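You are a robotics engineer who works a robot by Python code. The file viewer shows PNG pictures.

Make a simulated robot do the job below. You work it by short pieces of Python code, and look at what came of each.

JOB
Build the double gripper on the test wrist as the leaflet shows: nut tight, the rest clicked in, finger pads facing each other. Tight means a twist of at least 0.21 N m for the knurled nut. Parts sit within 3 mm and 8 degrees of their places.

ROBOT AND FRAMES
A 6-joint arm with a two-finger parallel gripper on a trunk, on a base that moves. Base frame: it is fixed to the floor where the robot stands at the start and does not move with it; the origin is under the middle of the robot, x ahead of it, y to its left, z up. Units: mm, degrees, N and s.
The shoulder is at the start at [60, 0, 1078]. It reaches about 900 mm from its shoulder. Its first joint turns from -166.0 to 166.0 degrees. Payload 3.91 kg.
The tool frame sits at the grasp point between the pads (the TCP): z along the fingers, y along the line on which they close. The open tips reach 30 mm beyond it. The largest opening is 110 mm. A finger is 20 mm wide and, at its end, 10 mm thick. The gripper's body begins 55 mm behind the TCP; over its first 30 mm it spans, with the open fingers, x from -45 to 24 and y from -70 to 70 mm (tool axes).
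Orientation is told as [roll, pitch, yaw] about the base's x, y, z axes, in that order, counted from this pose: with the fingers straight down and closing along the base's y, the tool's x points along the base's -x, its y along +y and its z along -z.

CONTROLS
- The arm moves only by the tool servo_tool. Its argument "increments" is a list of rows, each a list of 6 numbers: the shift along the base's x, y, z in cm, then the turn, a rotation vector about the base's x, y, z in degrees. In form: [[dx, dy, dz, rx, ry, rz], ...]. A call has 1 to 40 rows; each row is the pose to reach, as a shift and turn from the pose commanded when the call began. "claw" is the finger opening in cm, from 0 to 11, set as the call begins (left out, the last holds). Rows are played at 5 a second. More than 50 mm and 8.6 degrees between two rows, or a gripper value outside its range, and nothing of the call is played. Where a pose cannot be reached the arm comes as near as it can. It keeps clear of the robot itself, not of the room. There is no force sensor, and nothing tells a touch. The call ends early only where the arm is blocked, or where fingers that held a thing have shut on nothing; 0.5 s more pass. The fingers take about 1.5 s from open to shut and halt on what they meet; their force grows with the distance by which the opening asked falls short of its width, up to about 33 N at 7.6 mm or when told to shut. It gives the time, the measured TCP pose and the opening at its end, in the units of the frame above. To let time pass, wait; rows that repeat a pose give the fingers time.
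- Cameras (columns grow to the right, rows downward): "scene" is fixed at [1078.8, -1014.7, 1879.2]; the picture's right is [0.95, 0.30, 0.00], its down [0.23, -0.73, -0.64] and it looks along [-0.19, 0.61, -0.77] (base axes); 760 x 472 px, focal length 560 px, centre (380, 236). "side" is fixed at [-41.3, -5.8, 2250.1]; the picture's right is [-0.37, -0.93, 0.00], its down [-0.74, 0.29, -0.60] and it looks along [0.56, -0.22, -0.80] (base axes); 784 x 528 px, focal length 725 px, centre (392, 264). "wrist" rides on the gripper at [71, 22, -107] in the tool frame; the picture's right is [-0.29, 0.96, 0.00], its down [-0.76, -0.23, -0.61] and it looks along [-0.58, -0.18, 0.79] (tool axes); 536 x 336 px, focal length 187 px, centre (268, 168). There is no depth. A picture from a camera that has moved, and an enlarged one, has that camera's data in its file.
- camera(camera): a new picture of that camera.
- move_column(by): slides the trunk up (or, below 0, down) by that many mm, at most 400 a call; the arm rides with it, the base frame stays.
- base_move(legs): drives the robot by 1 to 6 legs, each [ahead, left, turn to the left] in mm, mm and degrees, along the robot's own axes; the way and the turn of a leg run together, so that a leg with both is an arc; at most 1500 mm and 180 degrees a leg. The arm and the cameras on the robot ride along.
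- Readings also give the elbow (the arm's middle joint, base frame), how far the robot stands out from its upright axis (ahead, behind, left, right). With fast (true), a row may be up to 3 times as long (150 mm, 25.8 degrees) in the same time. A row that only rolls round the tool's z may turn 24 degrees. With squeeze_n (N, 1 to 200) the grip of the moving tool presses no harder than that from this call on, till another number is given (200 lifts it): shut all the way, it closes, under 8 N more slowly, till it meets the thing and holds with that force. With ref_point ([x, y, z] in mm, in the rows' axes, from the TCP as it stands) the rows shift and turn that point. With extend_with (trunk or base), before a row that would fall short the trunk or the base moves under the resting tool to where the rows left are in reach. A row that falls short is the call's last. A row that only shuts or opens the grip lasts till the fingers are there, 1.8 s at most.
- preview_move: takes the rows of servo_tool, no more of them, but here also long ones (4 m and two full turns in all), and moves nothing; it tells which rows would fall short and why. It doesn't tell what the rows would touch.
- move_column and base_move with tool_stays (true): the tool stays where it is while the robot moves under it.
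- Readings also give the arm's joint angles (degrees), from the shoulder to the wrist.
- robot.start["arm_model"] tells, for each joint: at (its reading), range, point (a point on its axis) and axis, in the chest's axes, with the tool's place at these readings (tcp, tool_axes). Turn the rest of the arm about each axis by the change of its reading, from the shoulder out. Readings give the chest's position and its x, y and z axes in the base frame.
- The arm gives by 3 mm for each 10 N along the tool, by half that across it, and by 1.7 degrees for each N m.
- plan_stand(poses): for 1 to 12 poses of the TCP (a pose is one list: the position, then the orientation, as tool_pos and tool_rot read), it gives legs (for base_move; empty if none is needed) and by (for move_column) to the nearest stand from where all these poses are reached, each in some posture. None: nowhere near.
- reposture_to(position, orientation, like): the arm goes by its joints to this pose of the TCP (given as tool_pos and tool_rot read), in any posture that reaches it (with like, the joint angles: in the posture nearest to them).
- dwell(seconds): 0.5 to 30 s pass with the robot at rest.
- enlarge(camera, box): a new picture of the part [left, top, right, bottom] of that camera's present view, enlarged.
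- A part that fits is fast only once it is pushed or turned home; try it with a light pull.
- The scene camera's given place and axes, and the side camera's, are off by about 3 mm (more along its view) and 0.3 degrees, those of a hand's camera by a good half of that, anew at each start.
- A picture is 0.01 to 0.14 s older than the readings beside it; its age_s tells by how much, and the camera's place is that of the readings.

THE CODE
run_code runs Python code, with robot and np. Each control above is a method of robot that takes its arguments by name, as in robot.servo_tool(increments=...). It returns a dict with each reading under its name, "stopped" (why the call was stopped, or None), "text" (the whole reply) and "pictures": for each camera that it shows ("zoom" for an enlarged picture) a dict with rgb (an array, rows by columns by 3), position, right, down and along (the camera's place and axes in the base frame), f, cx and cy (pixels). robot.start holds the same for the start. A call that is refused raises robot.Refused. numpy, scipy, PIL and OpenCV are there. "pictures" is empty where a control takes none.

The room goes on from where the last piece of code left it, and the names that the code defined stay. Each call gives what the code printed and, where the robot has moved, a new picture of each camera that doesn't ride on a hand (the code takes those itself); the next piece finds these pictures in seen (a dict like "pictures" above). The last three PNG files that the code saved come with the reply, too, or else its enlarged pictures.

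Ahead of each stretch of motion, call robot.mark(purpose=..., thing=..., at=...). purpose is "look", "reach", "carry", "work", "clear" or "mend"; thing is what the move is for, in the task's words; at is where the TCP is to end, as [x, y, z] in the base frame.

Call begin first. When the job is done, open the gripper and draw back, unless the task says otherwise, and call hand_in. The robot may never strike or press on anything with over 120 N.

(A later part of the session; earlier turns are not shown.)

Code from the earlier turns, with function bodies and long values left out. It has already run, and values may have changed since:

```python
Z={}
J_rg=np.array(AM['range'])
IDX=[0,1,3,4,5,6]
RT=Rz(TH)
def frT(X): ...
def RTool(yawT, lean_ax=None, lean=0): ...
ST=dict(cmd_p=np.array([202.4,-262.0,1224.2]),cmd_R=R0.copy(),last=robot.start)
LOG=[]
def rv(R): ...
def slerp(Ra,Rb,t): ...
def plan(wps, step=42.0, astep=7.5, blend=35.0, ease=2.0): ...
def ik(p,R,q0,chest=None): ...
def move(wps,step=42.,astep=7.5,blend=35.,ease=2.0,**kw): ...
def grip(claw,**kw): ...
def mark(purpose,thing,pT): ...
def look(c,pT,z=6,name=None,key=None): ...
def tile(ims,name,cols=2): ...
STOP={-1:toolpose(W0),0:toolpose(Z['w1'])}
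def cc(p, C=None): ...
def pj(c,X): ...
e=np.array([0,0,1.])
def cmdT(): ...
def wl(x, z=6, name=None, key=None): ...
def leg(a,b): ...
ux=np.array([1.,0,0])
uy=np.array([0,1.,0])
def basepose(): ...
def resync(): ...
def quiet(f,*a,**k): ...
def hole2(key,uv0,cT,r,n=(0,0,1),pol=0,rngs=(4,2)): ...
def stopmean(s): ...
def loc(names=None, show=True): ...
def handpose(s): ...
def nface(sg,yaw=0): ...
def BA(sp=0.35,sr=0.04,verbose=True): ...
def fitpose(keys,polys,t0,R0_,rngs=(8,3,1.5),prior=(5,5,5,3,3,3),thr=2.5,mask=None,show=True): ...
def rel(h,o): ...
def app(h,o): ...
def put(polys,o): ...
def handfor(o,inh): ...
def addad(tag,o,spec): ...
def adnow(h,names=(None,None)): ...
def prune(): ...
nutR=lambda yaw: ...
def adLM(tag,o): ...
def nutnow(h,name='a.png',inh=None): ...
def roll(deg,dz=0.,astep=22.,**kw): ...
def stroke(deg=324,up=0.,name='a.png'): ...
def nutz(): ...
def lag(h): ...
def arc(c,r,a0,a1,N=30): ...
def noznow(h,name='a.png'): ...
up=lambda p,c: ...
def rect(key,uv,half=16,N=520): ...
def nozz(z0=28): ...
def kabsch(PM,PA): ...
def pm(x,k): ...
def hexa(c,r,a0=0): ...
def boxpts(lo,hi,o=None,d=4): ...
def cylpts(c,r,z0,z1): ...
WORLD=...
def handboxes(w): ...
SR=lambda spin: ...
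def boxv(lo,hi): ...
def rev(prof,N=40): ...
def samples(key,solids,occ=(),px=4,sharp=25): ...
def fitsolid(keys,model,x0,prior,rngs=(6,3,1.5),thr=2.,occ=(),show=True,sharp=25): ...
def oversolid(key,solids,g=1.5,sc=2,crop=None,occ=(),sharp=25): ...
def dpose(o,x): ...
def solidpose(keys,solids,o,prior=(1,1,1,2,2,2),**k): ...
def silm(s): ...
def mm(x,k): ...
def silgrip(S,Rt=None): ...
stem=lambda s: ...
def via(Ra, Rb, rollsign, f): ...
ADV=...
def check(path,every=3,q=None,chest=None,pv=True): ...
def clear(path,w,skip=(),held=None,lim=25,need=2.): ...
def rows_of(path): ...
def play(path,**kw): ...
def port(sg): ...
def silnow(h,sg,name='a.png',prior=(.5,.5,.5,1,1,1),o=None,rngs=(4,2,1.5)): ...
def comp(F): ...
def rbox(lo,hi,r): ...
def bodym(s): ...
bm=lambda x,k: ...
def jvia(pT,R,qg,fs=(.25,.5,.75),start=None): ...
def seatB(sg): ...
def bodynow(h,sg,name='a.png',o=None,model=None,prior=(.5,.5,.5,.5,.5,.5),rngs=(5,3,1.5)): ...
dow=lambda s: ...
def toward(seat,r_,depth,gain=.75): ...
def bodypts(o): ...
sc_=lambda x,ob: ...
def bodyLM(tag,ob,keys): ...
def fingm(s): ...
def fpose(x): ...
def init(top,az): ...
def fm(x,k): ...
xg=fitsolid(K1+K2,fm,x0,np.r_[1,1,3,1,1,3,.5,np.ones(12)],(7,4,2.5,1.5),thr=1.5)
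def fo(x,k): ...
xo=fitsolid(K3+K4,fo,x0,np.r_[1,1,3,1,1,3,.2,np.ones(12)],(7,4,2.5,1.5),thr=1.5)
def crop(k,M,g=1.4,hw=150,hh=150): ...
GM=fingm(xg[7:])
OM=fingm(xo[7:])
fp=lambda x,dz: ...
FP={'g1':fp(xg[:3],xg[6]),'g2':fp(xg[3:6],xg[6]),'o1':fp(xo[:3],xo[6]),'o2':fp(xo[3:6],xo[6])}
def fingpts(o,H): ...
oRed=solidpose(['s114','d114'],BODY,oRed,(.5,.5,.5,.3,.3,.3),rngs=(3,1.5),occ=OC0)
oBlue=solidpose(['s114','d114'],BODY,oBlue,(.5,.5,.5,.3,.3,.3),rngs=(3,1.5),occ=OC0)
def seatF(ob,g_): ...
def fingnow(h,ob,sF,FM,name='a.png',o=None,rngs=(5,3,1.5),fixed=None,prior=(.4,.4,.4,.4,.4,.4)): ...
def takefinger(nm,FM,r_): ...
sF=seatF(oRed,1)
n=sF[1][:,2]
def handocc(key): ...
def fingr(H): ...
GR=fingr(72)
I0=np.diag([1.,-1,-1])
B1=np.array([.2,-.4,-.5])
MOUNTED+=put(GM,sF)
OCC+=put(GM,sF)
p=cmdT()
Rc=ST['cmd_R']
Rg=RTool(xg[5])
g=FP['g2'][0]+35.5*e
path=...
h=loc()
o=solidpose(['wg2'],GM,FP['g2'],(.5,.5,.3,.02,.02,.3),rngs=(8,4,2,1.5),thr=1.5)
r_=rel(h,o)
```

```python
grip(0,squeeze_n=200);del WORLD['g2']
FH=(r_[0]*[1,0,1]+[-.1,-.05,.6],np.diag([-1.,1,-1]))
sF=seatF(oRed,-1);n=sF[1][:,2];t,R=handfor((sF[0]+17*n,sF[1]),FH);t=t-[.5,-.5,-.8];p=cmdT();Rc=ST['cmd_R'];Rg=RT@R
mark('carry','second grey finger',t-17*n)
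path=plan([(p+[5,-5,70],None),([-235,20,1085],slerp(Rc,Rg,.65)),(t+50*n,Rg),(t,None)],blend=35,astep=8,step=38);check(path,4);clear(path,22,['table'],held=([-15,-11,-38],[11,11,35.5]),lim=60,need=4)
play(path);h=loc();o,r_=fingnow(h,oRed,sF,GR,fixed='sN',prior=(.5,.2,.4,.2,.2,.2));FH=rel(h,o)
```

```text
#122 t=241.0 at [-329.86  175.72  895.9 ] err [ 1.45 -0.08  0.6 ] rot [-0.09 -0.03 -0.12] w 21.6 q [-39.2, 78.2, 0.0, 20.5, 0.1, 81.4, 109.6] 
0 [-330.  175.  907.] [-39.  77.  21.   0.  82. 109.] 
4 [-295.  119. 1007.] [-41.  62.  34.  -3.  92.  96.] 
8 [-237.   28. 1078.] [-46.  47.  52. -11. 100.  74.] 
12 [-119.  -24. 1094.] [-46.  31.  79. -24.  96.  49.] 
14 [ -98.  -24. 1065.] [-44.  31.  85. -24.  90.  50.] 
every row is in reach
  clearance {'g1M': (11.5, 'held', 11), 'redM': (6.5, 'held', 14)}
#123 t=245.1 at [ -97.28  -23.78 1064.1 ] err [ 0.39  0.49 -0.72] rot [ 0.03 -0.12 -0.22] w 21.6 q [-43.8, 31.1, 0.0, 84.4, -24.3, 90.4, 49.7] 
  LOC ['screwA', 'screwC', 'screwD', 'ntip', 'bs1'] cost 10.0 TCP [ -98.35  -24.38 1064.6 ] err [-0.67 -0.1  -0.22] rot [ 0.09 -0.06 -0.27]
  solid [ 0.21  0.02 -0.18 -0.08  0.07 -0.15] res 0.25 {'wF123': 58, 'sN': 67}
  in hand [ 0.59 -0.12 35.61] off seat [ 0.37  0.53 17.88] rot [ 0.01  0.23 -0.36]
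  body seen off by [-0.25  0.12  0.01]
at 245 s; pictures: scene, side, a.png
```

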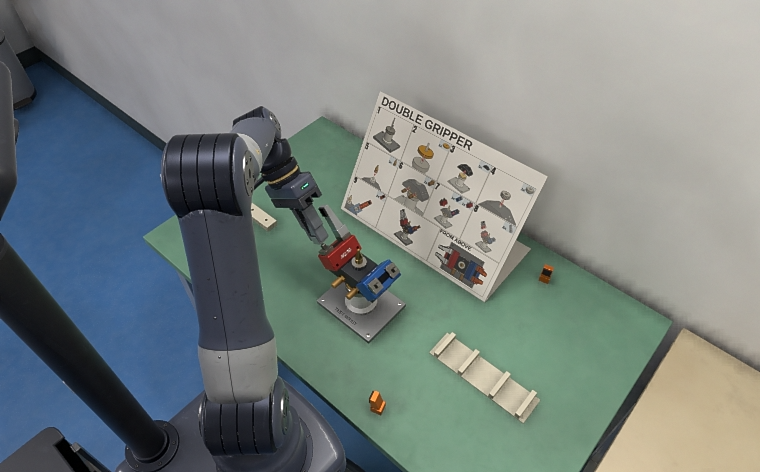

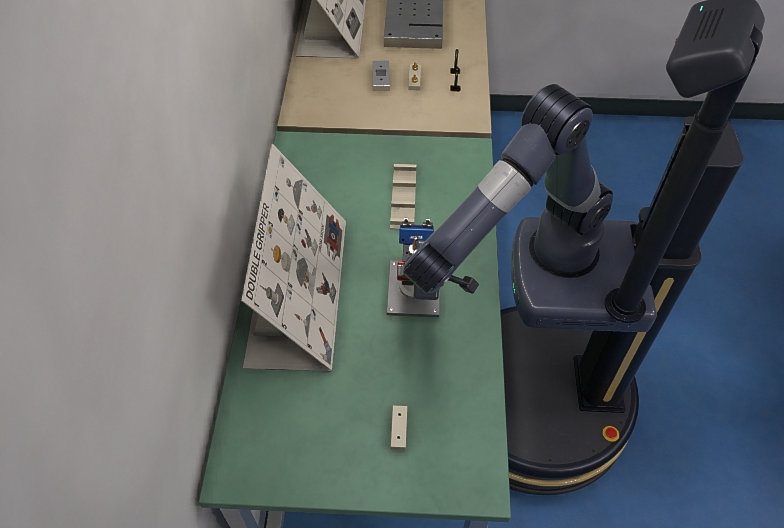

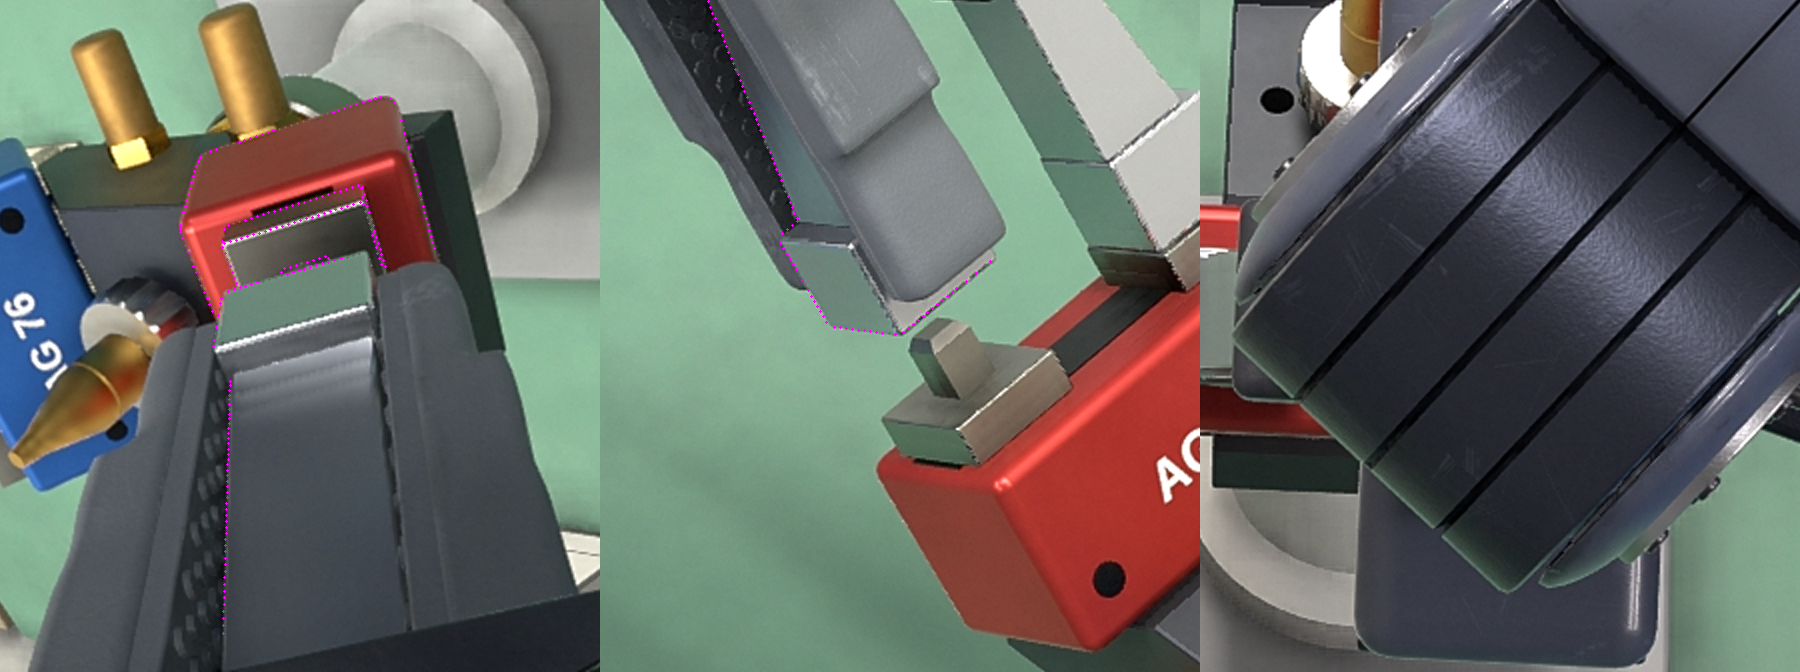

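```python
def mountfinger(thing,ob,sF,FM,h,r_,fixed,B1):
    global FH
    n=sF[1][:,2];mark('work',thing,h[0]-r_[0][2]*n)
    move([(toward(sF,r_,r_[0][2]-1.5,.55),None),(toward(sF,r_,4,.55),None)],step=3,blend=.5);h=loc();o,r_=fingnow(h,ob,sF,FM,'a.png',fixed=fixed)
    if r_[0][2]<8:
        move([(h[0]-r_[0][2]*n-B1+comp(-25*n),None)],step=3);h=loc();o,r_=fingnow(h,ob,sF,FM,'a.png',fixed=fixed,rngs=(8,4,2,1.5))
        if r_[0][2]<.7:
            FH=rel(h,o);move([(h[0]-B1+comp(8*n),None)],step=5);h=loc();o,r_=fingnow(h,ob,sF,FM,'a.png',fixed=fixed)
    return h,o,r_
h,o,r_=mountfinger('second grey finger',oRed,sF,GR,h,r_,'sN',np.array([-.3,-.3,-.3]))
```

```text
#124 t=246.6 at [ -91.03  -24.05 1053.4 ] err [-1.55  0.46 -0.22] rot [ 0.03 -0.12 -0.32] w 21.6 q [-43.2, 31.4, 0.0, 86.2, -24.6, 88.3, 50.1] 
  LOC ['screwA', 'screwC', 'screwD', 'ntip', 'bs1'] cost 4.7 TCP [ -90.44  -24.34 1053.7 ] err [-0.95  0.16  0.08] rot [ 0.06 -0.07 -0.31]
  solid [-0.07 -0.15 -0.06  0.1  -0.02  0.09] res 0.21 {'wF124': 59, 'sN': 69}
  in hand [ 0.74 -0.03 35.62] off seat [0.25 0.38 4.41] rot [-0.01  0.15 -0.36]
  body seen off by [-0.19 -0.01 -0.  ]
#125 t=248.0 at [ -87.57  -24.91 1051.3 ] err [-4.26 -0.85  7.06] rot [ 0.13 -0.12 -0.32] w 21.6 q [-42.8, 31.4, 0.0, 86.9, -24.8, 87.5, 50.1] 
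  LOC ['screwA', 'screwC', 'screwD', 'bs1'] cost 5.6 TCP [ -88.05  -24.91 1050.56] err [-4.74 -0.85  6.31] rot [ 0.19 -0.11 -0.3 ]
  solid [ 0.13 -0.04 -0.16  0.11 -0.07 -0.04] res 0.22 {'wF125': 58, 'sN': 66}
  in hand [ 0.63 -0.14 35.82] off seat [-0.13  0.09  0.26] rot [-0.12  0.1  -0.53]
  body seen off by [-0.26  0.08 -0.06]
#126 t=249.1 at [ -87.48  -24.87 1051.4 ] err [ 1.64 -0.26 -1.43] rot [ 0.03 -0.12 -0.32] w 21.6 q [-42.9, 31.3, 0.0, 86.8, -24.7, 87.7, 50.1] 
  LOC ['screwA', 'screwC', 'screwD', 'bs1'] cost 7.1 TCP [ -88.03  -24.86 1050.6 ] err [ 1.1  -0.25 -2.22] rot [ 0.1  -0.08 -0.31]
  solid [ 0.01  0.03 -0.01  0.04 -0.01 -0.06] res 0.20 {'wF126': 59, 'sN': 66}
  in hand [ 0.59 -0.14 35.84] off seat [-0.1   0.07  0.27] rot [-0.09  0.19 -0.57]
  body seen off by [-0.27  0.1  -0.05]
at 249 s; pictures: scene, side, a.png
```

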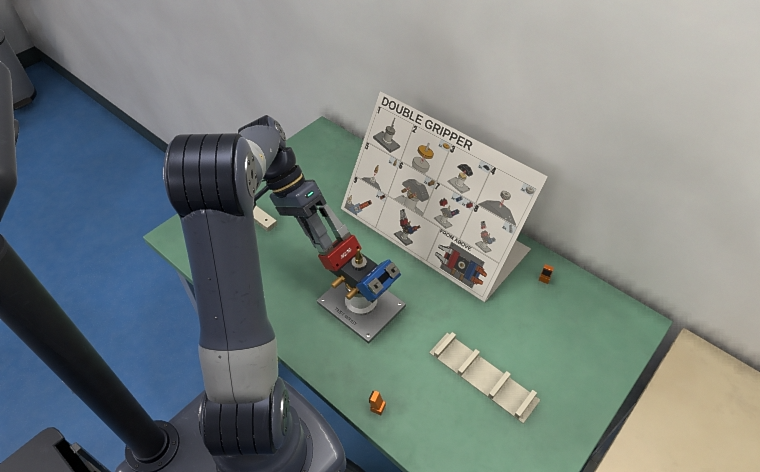

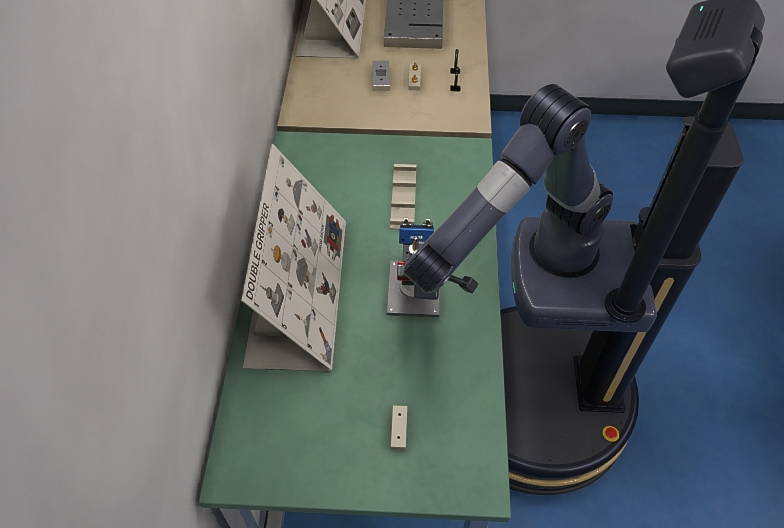

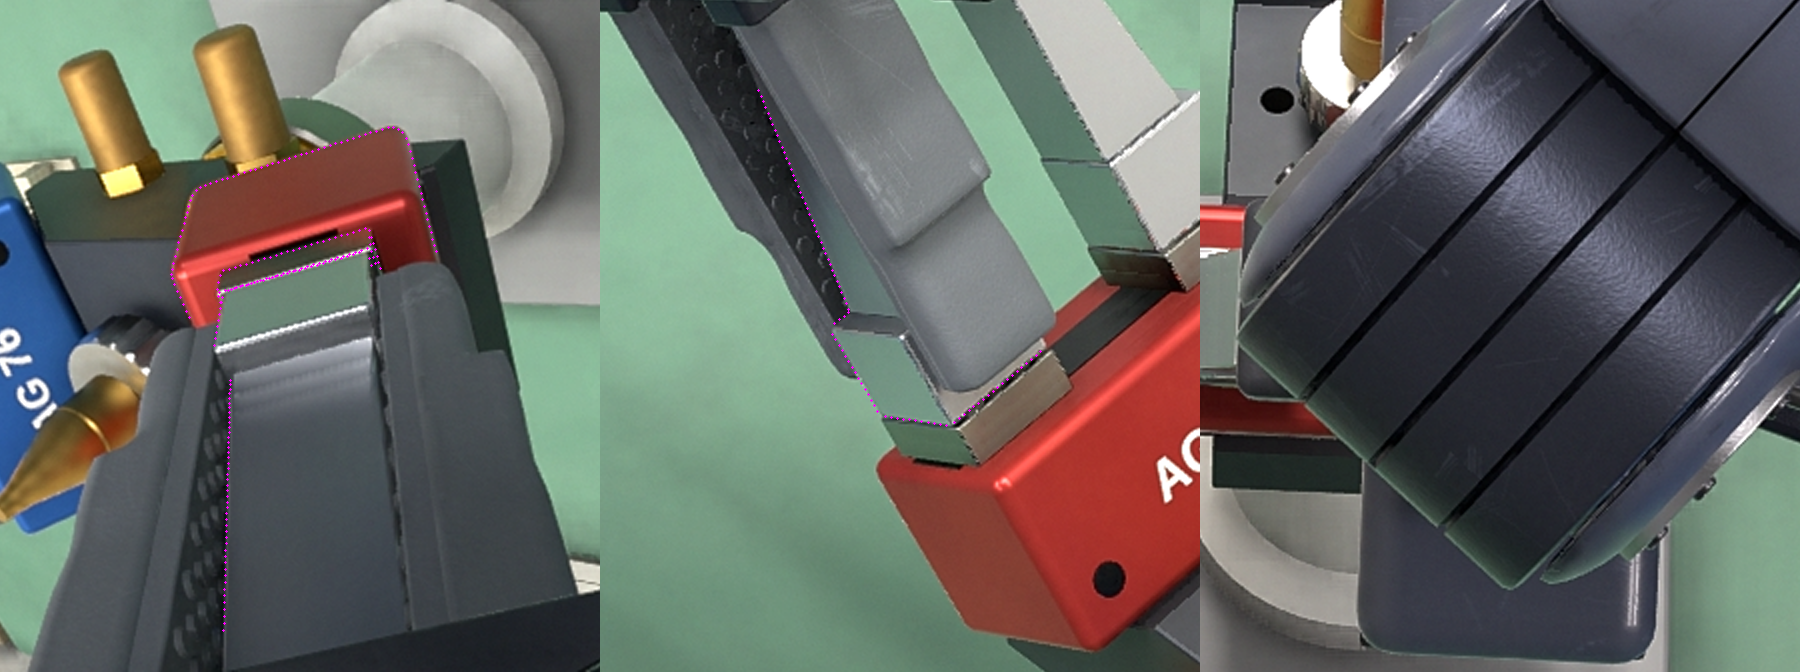

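```python
print(list(WORLD.keys()))
print(sF,n,FP,xo,cmdT())
```

```text
['adapter', 'wrist', 'nut', 'nozzle', 'block', 'o1', 'o2', 'table', 'leaf', 'silR', 'silL', 'blueM', 'rack', 'redM', 'g1M']
(array([ -67.12,  -25.48, 1021.16]), array([[ 0.  , -0.82, -0.57],
       [ 1.  ,  0.  ,  0.  ],
       [-0.  , -0.57,  0.82]])) [-0.57  0.    0.82] {'g1': (array([-265.35,  -36.74,  859.8 ]), array([[ 0.14,  0.99,  0.  ],
       [-0.99,  0.14, -0.  ],
       [-0.  ,  0.  ,  1.  ]])), 'g2': (array([-331.31,  175.81,  859.8 ]), array([[ 0.94, -0.34,  0.  ],
       [ 0.34,  0.94,  0.  ],
       [ 0.  ,  0.  ,  1.  ]])), 'o1': (array([ 178.32, -149.56,  859.8 ]), array([[-0.96,  0.29,  0.  ],
       [-0.29, -0.96,  0.  ],
       [ 0.  ,  0.  ,  1.  ]])), 'o2': (array([258.72, 315.99, 859.8 ]), array([[ 0.25,  0.97,  0.  ],
       [-0.97,  0.25, -0.  ],
       [-0.  ,  0.  ,  1.  ]]))} [ 178.32 -149.56  196.76  258.72  315.99  -75.56    0.1    10.7    10.85   18.04   -6.59    9.82    1.44    9.83   49.64    3.78    8.89   19.37
    1.14] [ -89.12  -24.6  1052.83]
at 249 s; pictures: none, as the robot has not moved
```

```python
from PIL import Image
a=robot.camera(camera='scene')['pictures']['scene']['rgb'];b=robot.camera(camera='side')['pictures']['side']['rgb']
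Image.fromarray(a).resize((1520,944)).save('a.png');Image.fromarray(b).resize((1568,1056)).save('b.png')
print(ST['last']['text'])
print(WORLD['leaf'].min(0),WORLD['leaf'].max(0),J_rg,IDX)
print(oBlue,oRed)
```

```text
time_s: 249.1
tool_pos: [753.8, -391.7, 1051.4]
tool_rot: [-35.1, 0.0, 65.4]
gripper_width: 21.6
joint angles: [-42.9, 31.3, 0.0, 86.8, -24.7, 87.7, 50.1]
elbow: [738.9, -608.8, 1404.3]
joints allow a turn about the tool's z of: [120.0, -220.0]
trunk travel left (down, up): [-518.0, 72.0]
robot x, y, heading: [764.4, -821.2, 65.9]
stands out: [441.0, 296.0, 372.0, 296.0]
chest position: [766.5, -819.3, 1077.3]
chest axes: [[0.4092, 0.9124, -0.0004], [-0.9124, 0.4092, -0.0011], [-0.0008, 0.0008, 1.0]]
[-224.34  168.5   865.88] [ 195.66  320.51 1124.51] [[-164.  164.]
 [ -84.  118.]
 [   0.    0.]
 [   2.  152.]
 [-164.  164.]
 [-115.  115.]
 [-172.  172.]] [0, 1, 3, 4, 5, 6]
(array([ 40.52,  -1.73, 985.28]), array([[-0.  ,  0.82,  0.58],
       [-1.  , -0.  , -0.  ],
       [ 0.  , -0.58,  0.82]])) (array([-42.02,  -1.56, 985.35]), array([[ 0.  , -0.82, -0.57],
       [ 1.  ,  0.  ,  0.  ],
       [-0.  , -0.57,  0.82]]))
at 249 s; pictures: a.png, b.png
```

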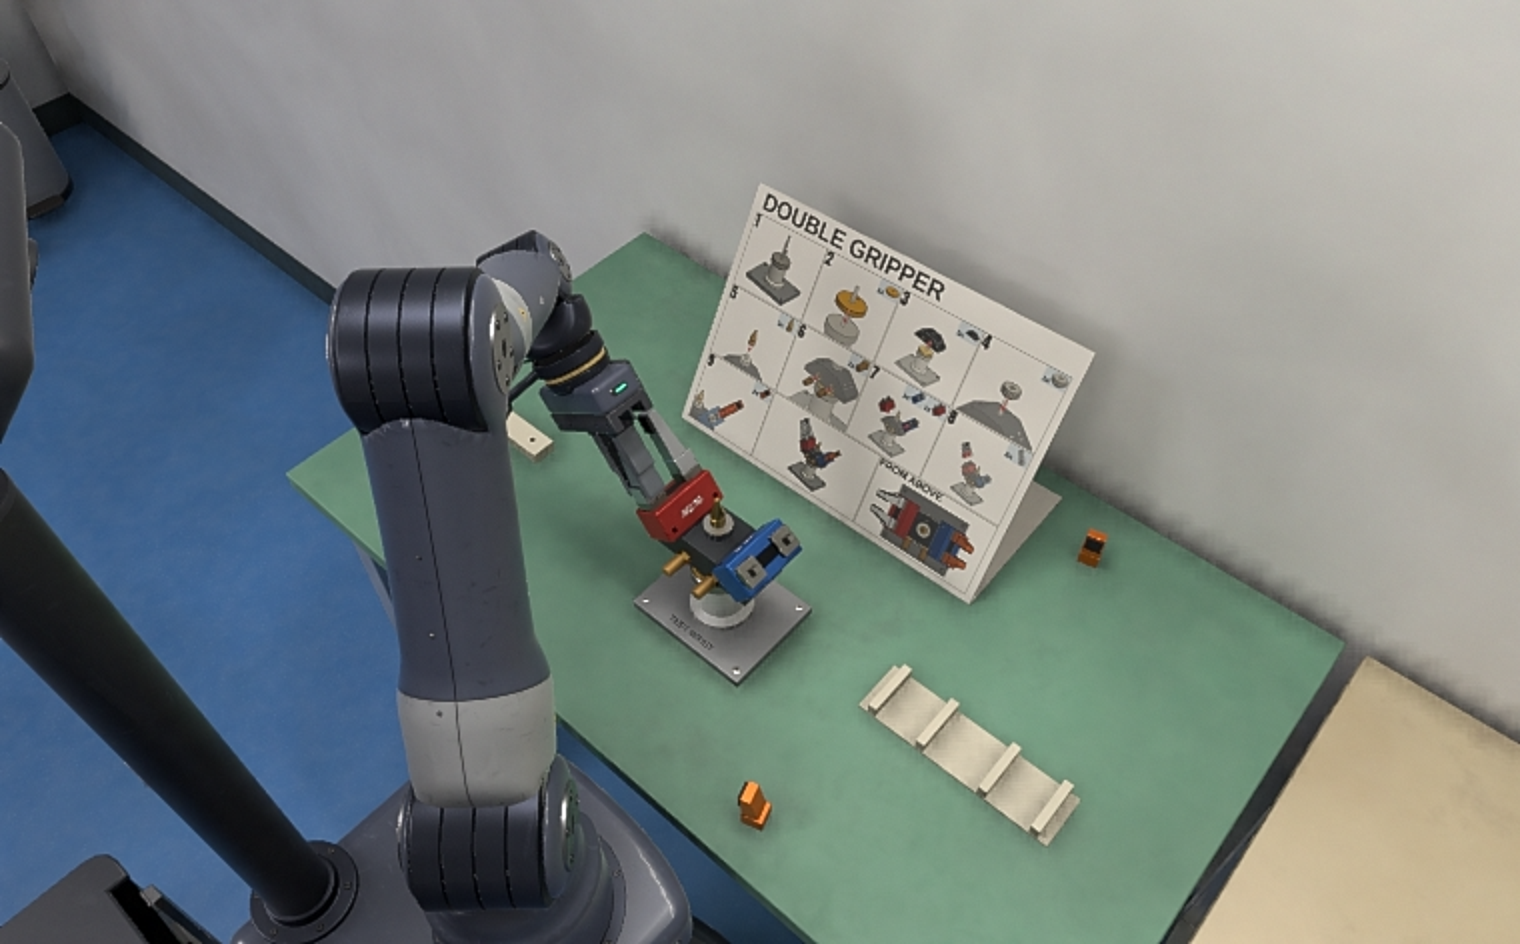

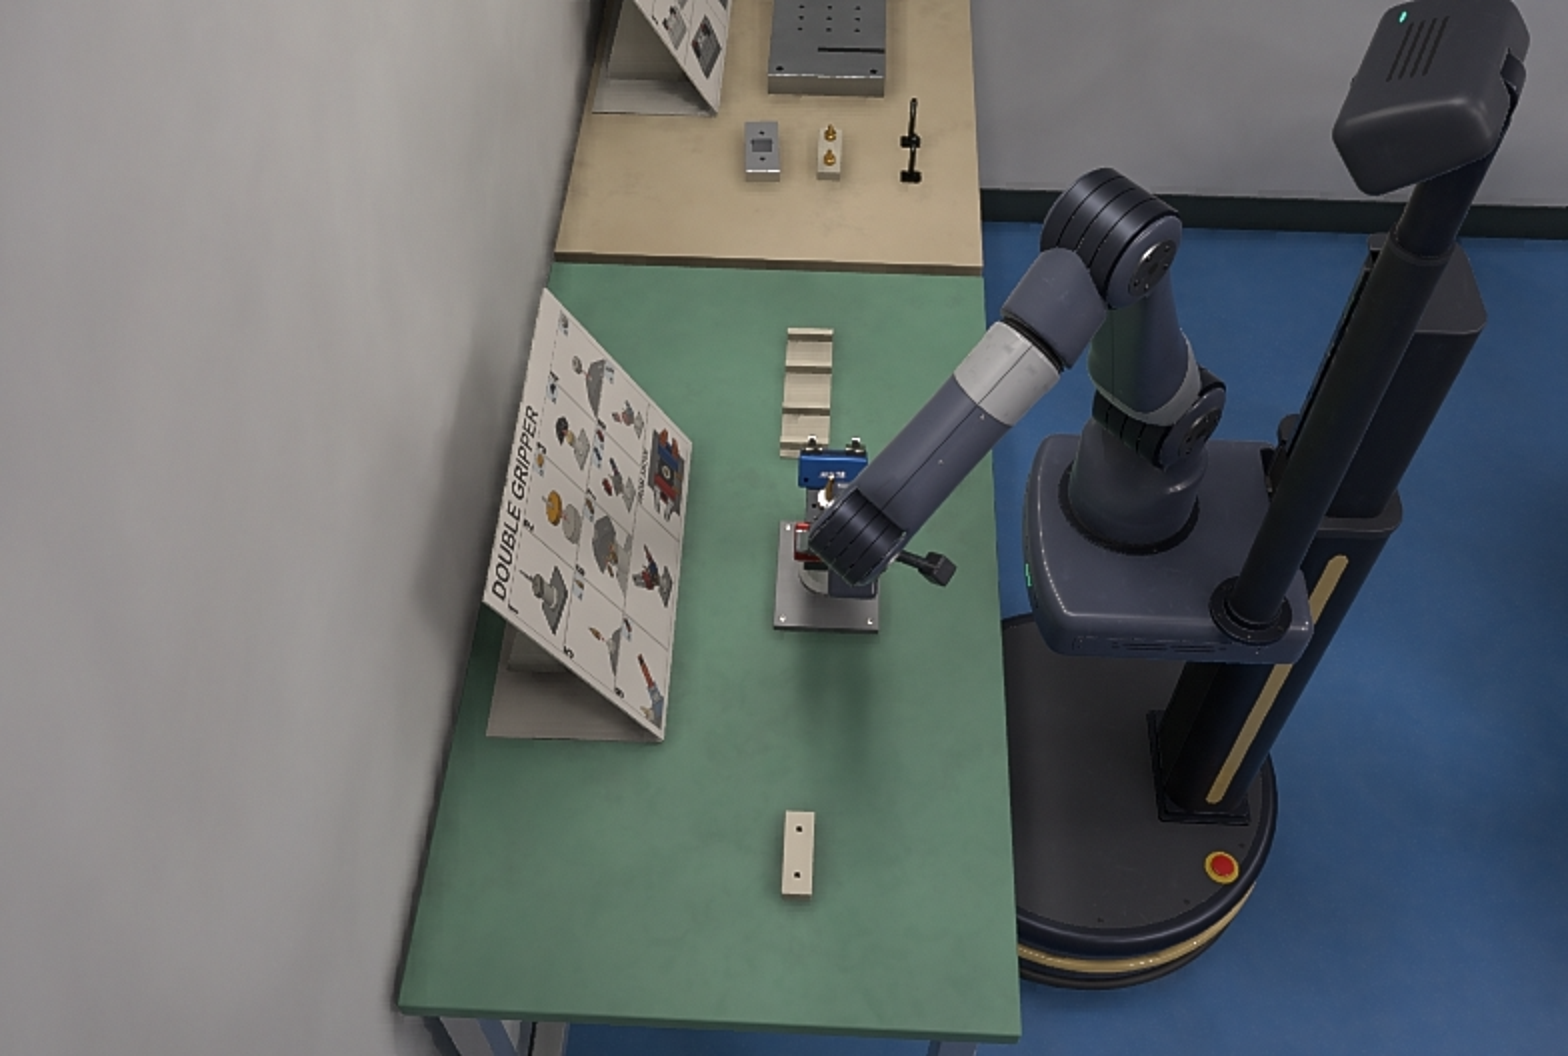

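```python
import cv2
def drawboxes(key,boxes,o,sc=1.0):
    p=Z[key];im=np.ascontiguousarray(p['rgb'].copy());im=cv2.resize(im,None,fx=sc,fy=sc,interpolation=cv2.INTER_CUBIC);c=cc(p)
    for b,(lo,hi) in boxes.items():
        C=np.array([[x,y,z] for x in(lo[0],hi[0]) for y in(lo[1],hi[1]) for z in(lo[2],hi[2])],float)
        U=[(np.array(pj(c,o[0]+o[1]@q))*sc) for q in C]
        for i in range(8):
            for j in range(i):
                if bin(i^j).count('1')==1: cv2.line(im,tuple(int(round(v)) for v in U[i]),tuple(int(round(v)) for v in U[j]),(255,255,0),1,cv2.LINE_AA)
    return im
h=loc()
look('scene',h[0]-130*h[1][:,2],3,None,'hs');look('side',h[0]-130*h[1][:,2],4,None,'hd')
g=FP['o2'][0]+35.5*e
for ln in (0,8,12):
  for up in (0,55,80):
    Rg=RTool(xo[5]+180);yT=(RT.T@Rg)[:,1];xT=(RT.T@Rg)[:,0]
    Rg=RTool(xo[5]+180,np.cross(e,xT),ln)
    q,er=ik(frT(g+up*e),Rg,[-13,70,0,30,0,80,100]);print(ln,up,np.round(q),round(er,2))
```

```text
  LOC ['screwA', 'screwC', 'screwD', 'bs1'] cost 7.2 TCP [ -88.03  -24.86 1050.6 ] err [ 1.1  -0.25 -2.22] rot [ 0.1  -0.08 -0.31]
0 0 [ 13.  80.   0.  16.   0.  84. -28.] 0.0
0 55 [ 13.  77.   0.  13.   0.  90. -28.] 0.0
0 80 [ 13.  77.   0.  10.   0.  93. -28.] 0.0
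8 0 [ 15.  74.   0.  30.   4.  69. -30.] 0.0
8 55 [ 15.  70.   0.  28.   4.  75. -30.] 0.0
8 80 [ 15.  68.   0.  27.   4.  78. -30.] 0.0
12 0 [ 15.  71.   0.  36.   7.  63. -32.] 0.0
12 55 [ 15.  67.   0.  34.   6.  68. -32.] 0.0
12 80 [ 15.  66.   0.  33.   6.  71. -31.] 0.0
at 249 s; pictures: 1541_zoom.png, 1543_zoom.png, 1545_zoom.png
```

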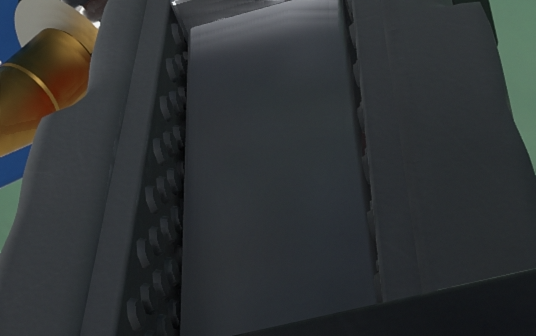

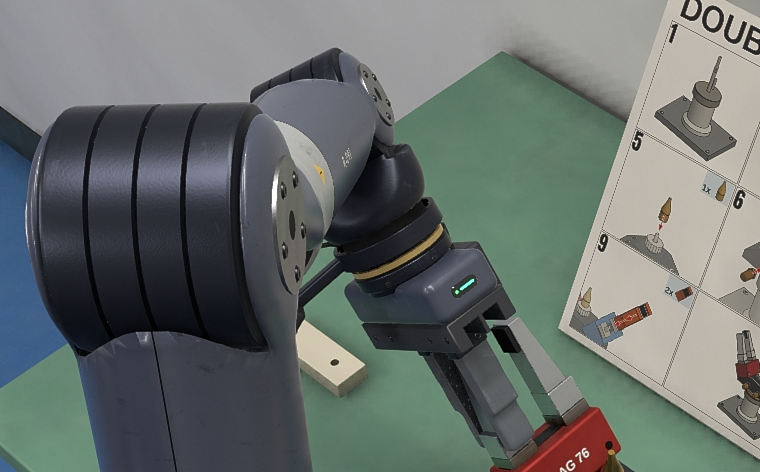

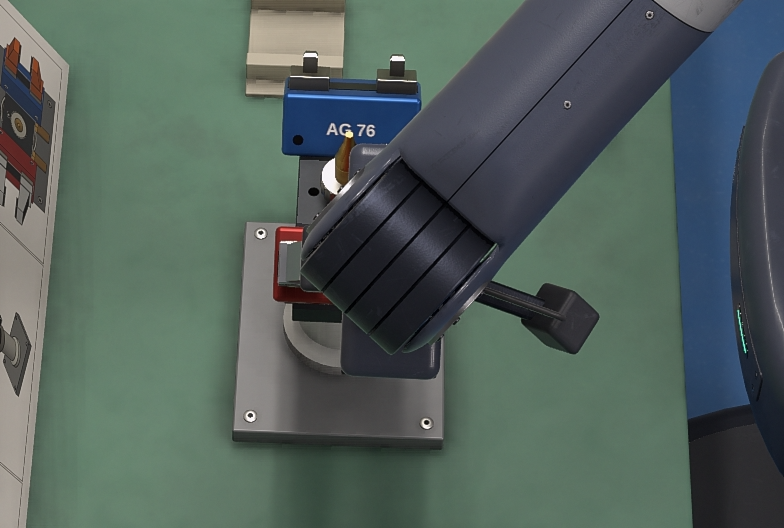

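```python
def drawboxes(key,boxes,o,sc=1.0):
    p=Z[key];im=np.ascontiguousarray(p['rgb'].copy());im=cv2.resize(im,None,fx=sc,fy=sc,interpolation=cv2.INTER_CUBIC);c=cc(p)
    for b,(lo,hi) in boxes.items():
        C=np.array([[x,y,z] for x in(lo[0],hi[0]) for y in(lo[1],hi[1]) for z in(lo[2],hi[2])],float)
        U=[(np.array(pj(c,frT(o[0]+o[1]@q)))*sc) for q in C]
        for i in range(8):
            for j in range(i):
                if bin(i^j).count('1')==1: cv2.line(im,tuple(int(round(v)) for v in U[i]),tuple(int(round(v)) for v in U[j]),(255,255,0),1,cv2.LINE_AA)
    return im
HB=handboxes(22);Image.fromarray(drawboxes('hs',{k:HB[k] for k in('body','body2','wr','cam')},h,2)).save('a.png')
look('scene',[220,270,980],3,None,'ls')
im=cv2.resize(np.ascontiguousarray(Z['ls']['rgb']),None,fx=2,fy=2,interpolation=cv2.INTER_CUBIC);c=cc(Z['ls'])
L=WORLD['leaf'];Lr=L[L[:,0]>180]
for q in Lr:
    u=pj(c,frT(q))*2;cv2.circle(im,(int(u[0]),int(u[1])),1,(255,0,0),-1)
Image.fromarray(im).save('b.png')
for z0 in (870,950,1000,1050,1120):
    m=Lr[np.abs(Lr[:,2]-z0)<6];print(z0,m[m[:,0].argmax()])
```

```text
870 [195.66 173.57 874.5 ]
950 [195.66 219.17 952.09]
1000 [ 195.66  249.57 1003.82]
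1050 [ 195.66  279.98 1055.55]
1120 [ 195.66  320.51 1124.51]
at 249 s; pictures: a.png, b.png
```

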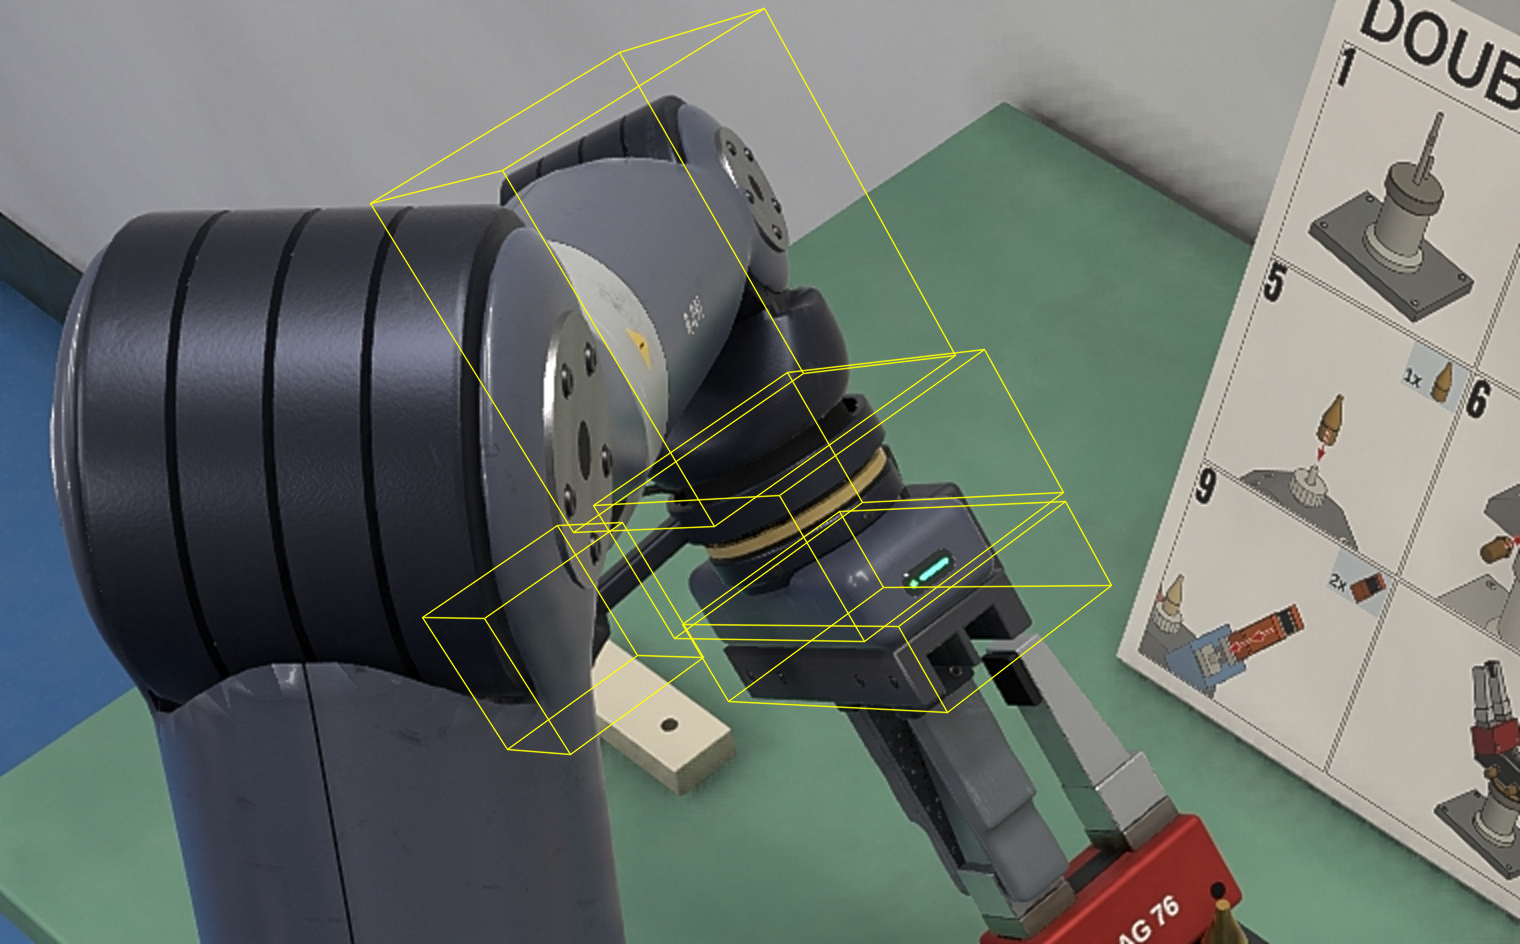

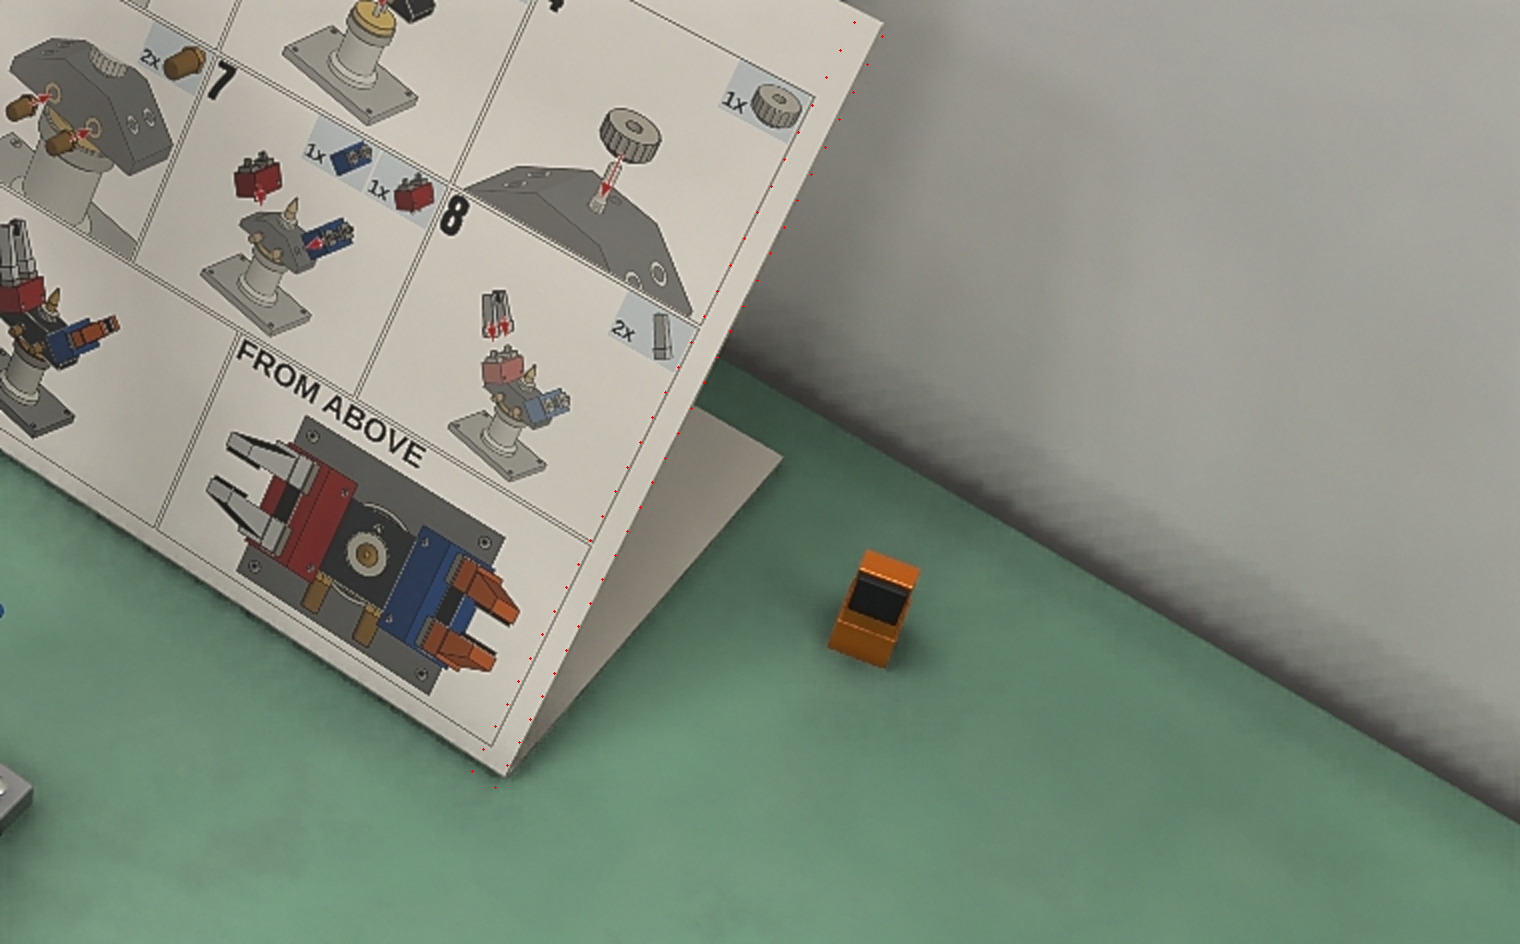

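```python
_hb=handboxes
def handboxes(w):
    B=_hb(w);B['body']=([-30,-62,-85],[26,62,-55]);B['body2']=([-32,-62,-120],[32,62,-85]);B['wr']=([-42,-42,-255],[42,42,-120]);return B
p=cmdT();Rc=ST['cmd_R'];Rg=RTool(xo[5]+180);xT=(RT.T@Rg)[:,0];g=FP['o2'][0]+35.5*e
WORLD['wall']=np.array([[u,398,z] for u in np.arange(150,400,10.) for z in np.arange(860,1400,10.)])
WORLD['g2M']=fingpts(sF,72)
path=plan([(p+45*n-42*uy,None),(np.array([-30,-62,1140.]),slerp(Rc,Rg,.35)),(np.array([215,90,1070.]),Rg),(g+75*xT+55*e+6*ux,None),(g+30*xT+25*e,None),(g,None)],blend=35,astep=8,step=36,ease=3)
print(len(path));check(path,2);clear(path,42,lim=60,need=4.5)
MOUNTED+=put(GM,sF);OCC+=put(GM,sF)
mark('clear','grey finger',p+45*n-42*uy);grip(4.2)
mark('reach','orange finger',g);play(path);h=loc()
wl([0,0,10],3.6,None,'wk');look('scene',g+60*e,4,None,'sk')
o=solidpose(['wk'],OM,FP['o2'],(1.5,1.5,.3,.02,.02,.5),rngs=(10,6,3,1.5),thr=1.5);r_=rel(h,o);print(o[0]-FP['o2'][0],r_[0],rv(r_[1]@np.diag([1.,-1,-1]).T))
tile([oversolid('wk',put(OM,o),1.6),oversolid('sk',put(OM,o),1.3)],'a.png',2)
```

```text
24
0 [ -93.  -31. 1058.] [-44.  31.  87. -24.  89.  50.] 
2 [-106.  -60. 1087.] [-48.  26.  87. -22.  93.  52.] 
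4 [ -51.  -63. 1127.] [-40.  14.  93. -20.  90.  39.] 
6 [  11.  -36. 1128.] [-26.   9.  96. -17.  82.  23.] 
8 [  69.   -1. 1112.] [-13.  11.  96. -14.  75.   8.] 
10 [ 127.   35. 1095.] [-0. 16. 92. -9. 71. -8.] 
12 [ 185.   71. 1079.] [ 10.  24.  85.  -3.  70. -23.] 
14 [ 227.  117. 1049.] [ 15.  34.  76.   0.  70. -30.] 
16 [ 250.  169. 1008.] [ 16.  45.  65.   0.  70. -31.] 
18 [273. 221. 968.] [ 17.  56.  52.   0.  72. -31.] 
20 [271. 276. 928.] [ 15.  69.  34.   0.  77. -30.] 
22 [260. 309. 901.] [ 14.  78.  20.   0.  82. -28.] 
23 [259. 316. 895.] [ 13.  80.  16.   0.  84. -28.] 
every row is in reach
  clearance {'adapter': (59.2, 'f-', 0), 'nut': (54.5, 'f-', 0), 'nozzle': (37.8, 'f+', 7), 'redM': (17.2, 'f+', 0), 'g1M': (29.3, 'body', 0), 'g2M': (9.9, 'f+', 0), 'blueM': (35.3, 'f+', 9), 'leaf': (10.8, 'body2', 20), 'o2': (10.0, 'f-', 23), 'table': (5.3, 'f-', 23), 'wall': (30.9, 'wr', 23)}
#127 t=249.9 at [ -89.32  -23.94 1051.7 ] err [-0.2   0.66 -1.13] rot [ 0.03 -0.12 -0.32] w 41.7 q [-43.0, 31.4, 0.0, 86.4, -24.6, 88.1, 50.1] 
#128 t=255.7 at [259.76 316.47 895.7 ] err [1.04 0.48 0.4 ] rot [-0.12  0.07  0.11] w 41.7 q [13.5, 80.5, 0.0, 15.7, 0.1, 83.8, -28.1] 
  LOC [] cost 0.0 TCP [259.67 316.47 895.29] err [ 0.95  0.48 -0.01] rot [-0.09  0.07  0.07]
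  solid [ 0.49  0.53  0.12 -0.01 -0.   -0.01] res 0.29 {'wk': 411}
[0.49 0.53 0.12] [-0.2   0.37 35.37] [ 0.09 -0.06  0.08]
at 256 s; pictures: scene, side
```

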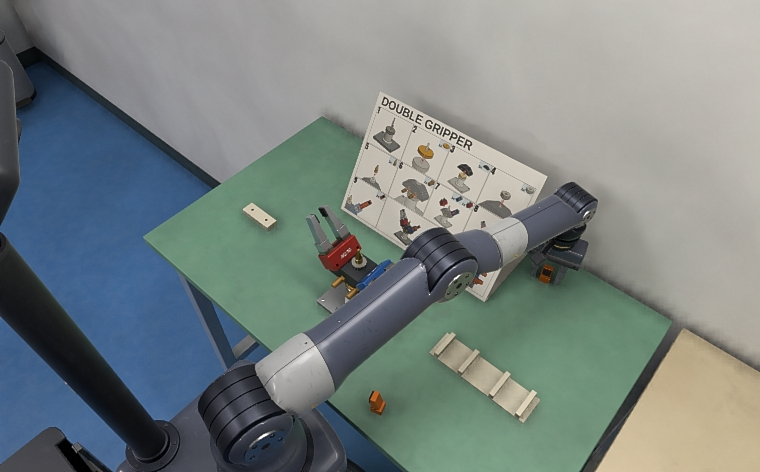

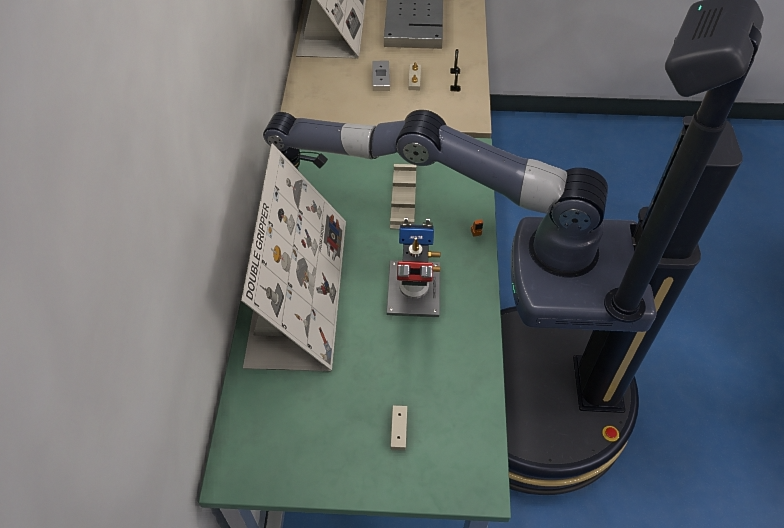

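```python
tile([oversolid('wk',put(OM,o),1.6),oversolid('sk',put(OM,o),1.3)],'a.png',2)
FH=(r_[0]*[1,0,1]+[-.1,-.05,.6],np.diag([1.,-1,-1]))
sF=seatF(oBlue,-1);n=sF[1][:,2];t,R=handfor((sF[0]+17*n,sF[1]),FH);Rg=RT@R;p=cmdT();Rc=ST['cmd_R']
print(sF,t,R)
path=plan([(p+30*e+10*xT,None),(p+80*xT+70*e+8*ux,None),(np.array([245,120,1060.]),slerp(Rc,Rg,.45)),(t+50*n,Rg),(t,None)],blend=35,astep=8,step=36,ease=3)
check(path,2);clear(path,22,['table','o2'],held=([-11,-11,-15],[14.5,11,36]),lim=60,need=4)
```

```text
(array([  65.66,   22.26, 1021.03]), array([[-0.  ,  0.82,  0.58],
       [-1.  , -0.  , -0.  ],
       [ 0.  , -0.58,  0.82]])) [  96.08   21.96 1064.39] [[-0.   -0.82 -0.58]
 [-1.    0.    0.  ]
 [ 0.    0.58 -0.82]]
0 [259. 313. 903.] [ 14.  79.  18.   0.  83. -28.] 
2 [268. 289. 935.] [ 15.  71.  29.   0.  80. -29.] 
4 [282. 234. 970.] [ 18.  59.  46.   1.  75. -32.] 
6 [ 267.  183. 1010.] [ 20.  49.  58.   7.  76. -33.] 
8 [ 248.  132. 1050.] [ 22.  40.  67.  13.  80. -34.] 
10 [ 206.   88. 1075.] [ 23.  32.  77.  20.  81. -33.] 
12 [ 156.   47. 1094.] [ 22.  25.  86.  28.  82. -31.] 
14 [ 111.   22. 1085.] [ 19.  21.  95.  34.  79. -30.] 
16 [  96.   22. 1064.] [ 17.  23.  97.  35.  75. -31.] 
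every row is in reach
  clearance {'leaf': (10.0, 'body2', 2), 'wall': (33.4, 'wr', 0), 'blueM': (5.5, 'held', 16), 'nozzle': (59.6, 'f+', 16)}
at 256 s; pictures: scene, side
```

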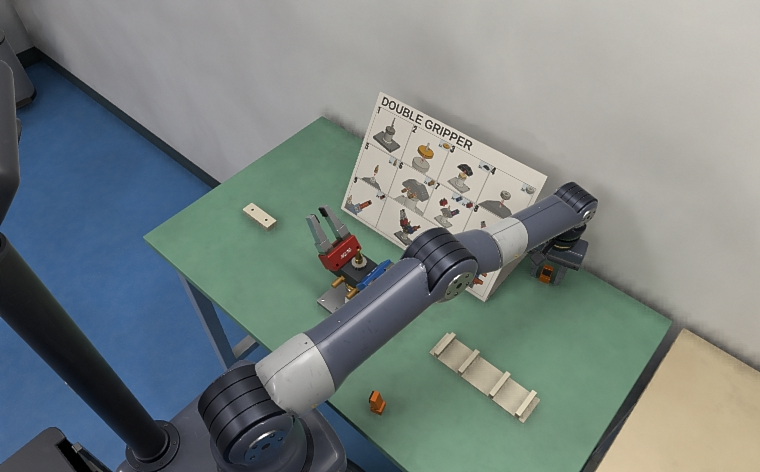

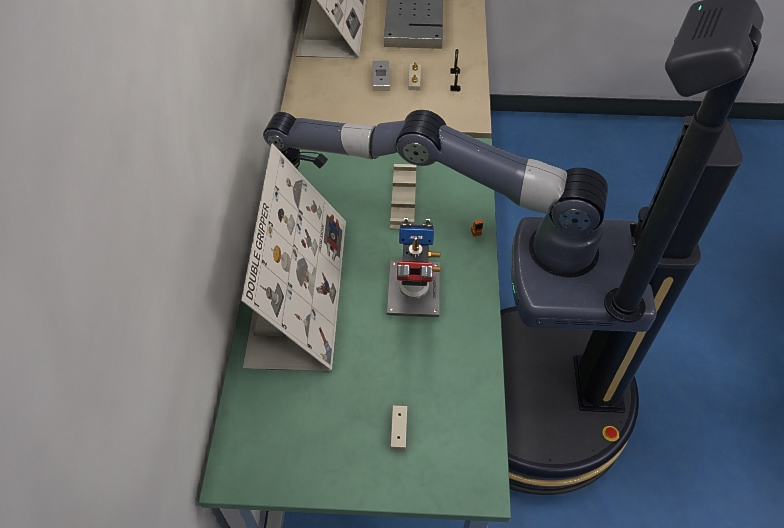

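```python
tile([oversolid('wk',put(OM,o),1.4,1),oversolid('sk',put(OM,o),1.3,1)],'a.png',2)
```

```text
at 256 s; pictures: a.png
```

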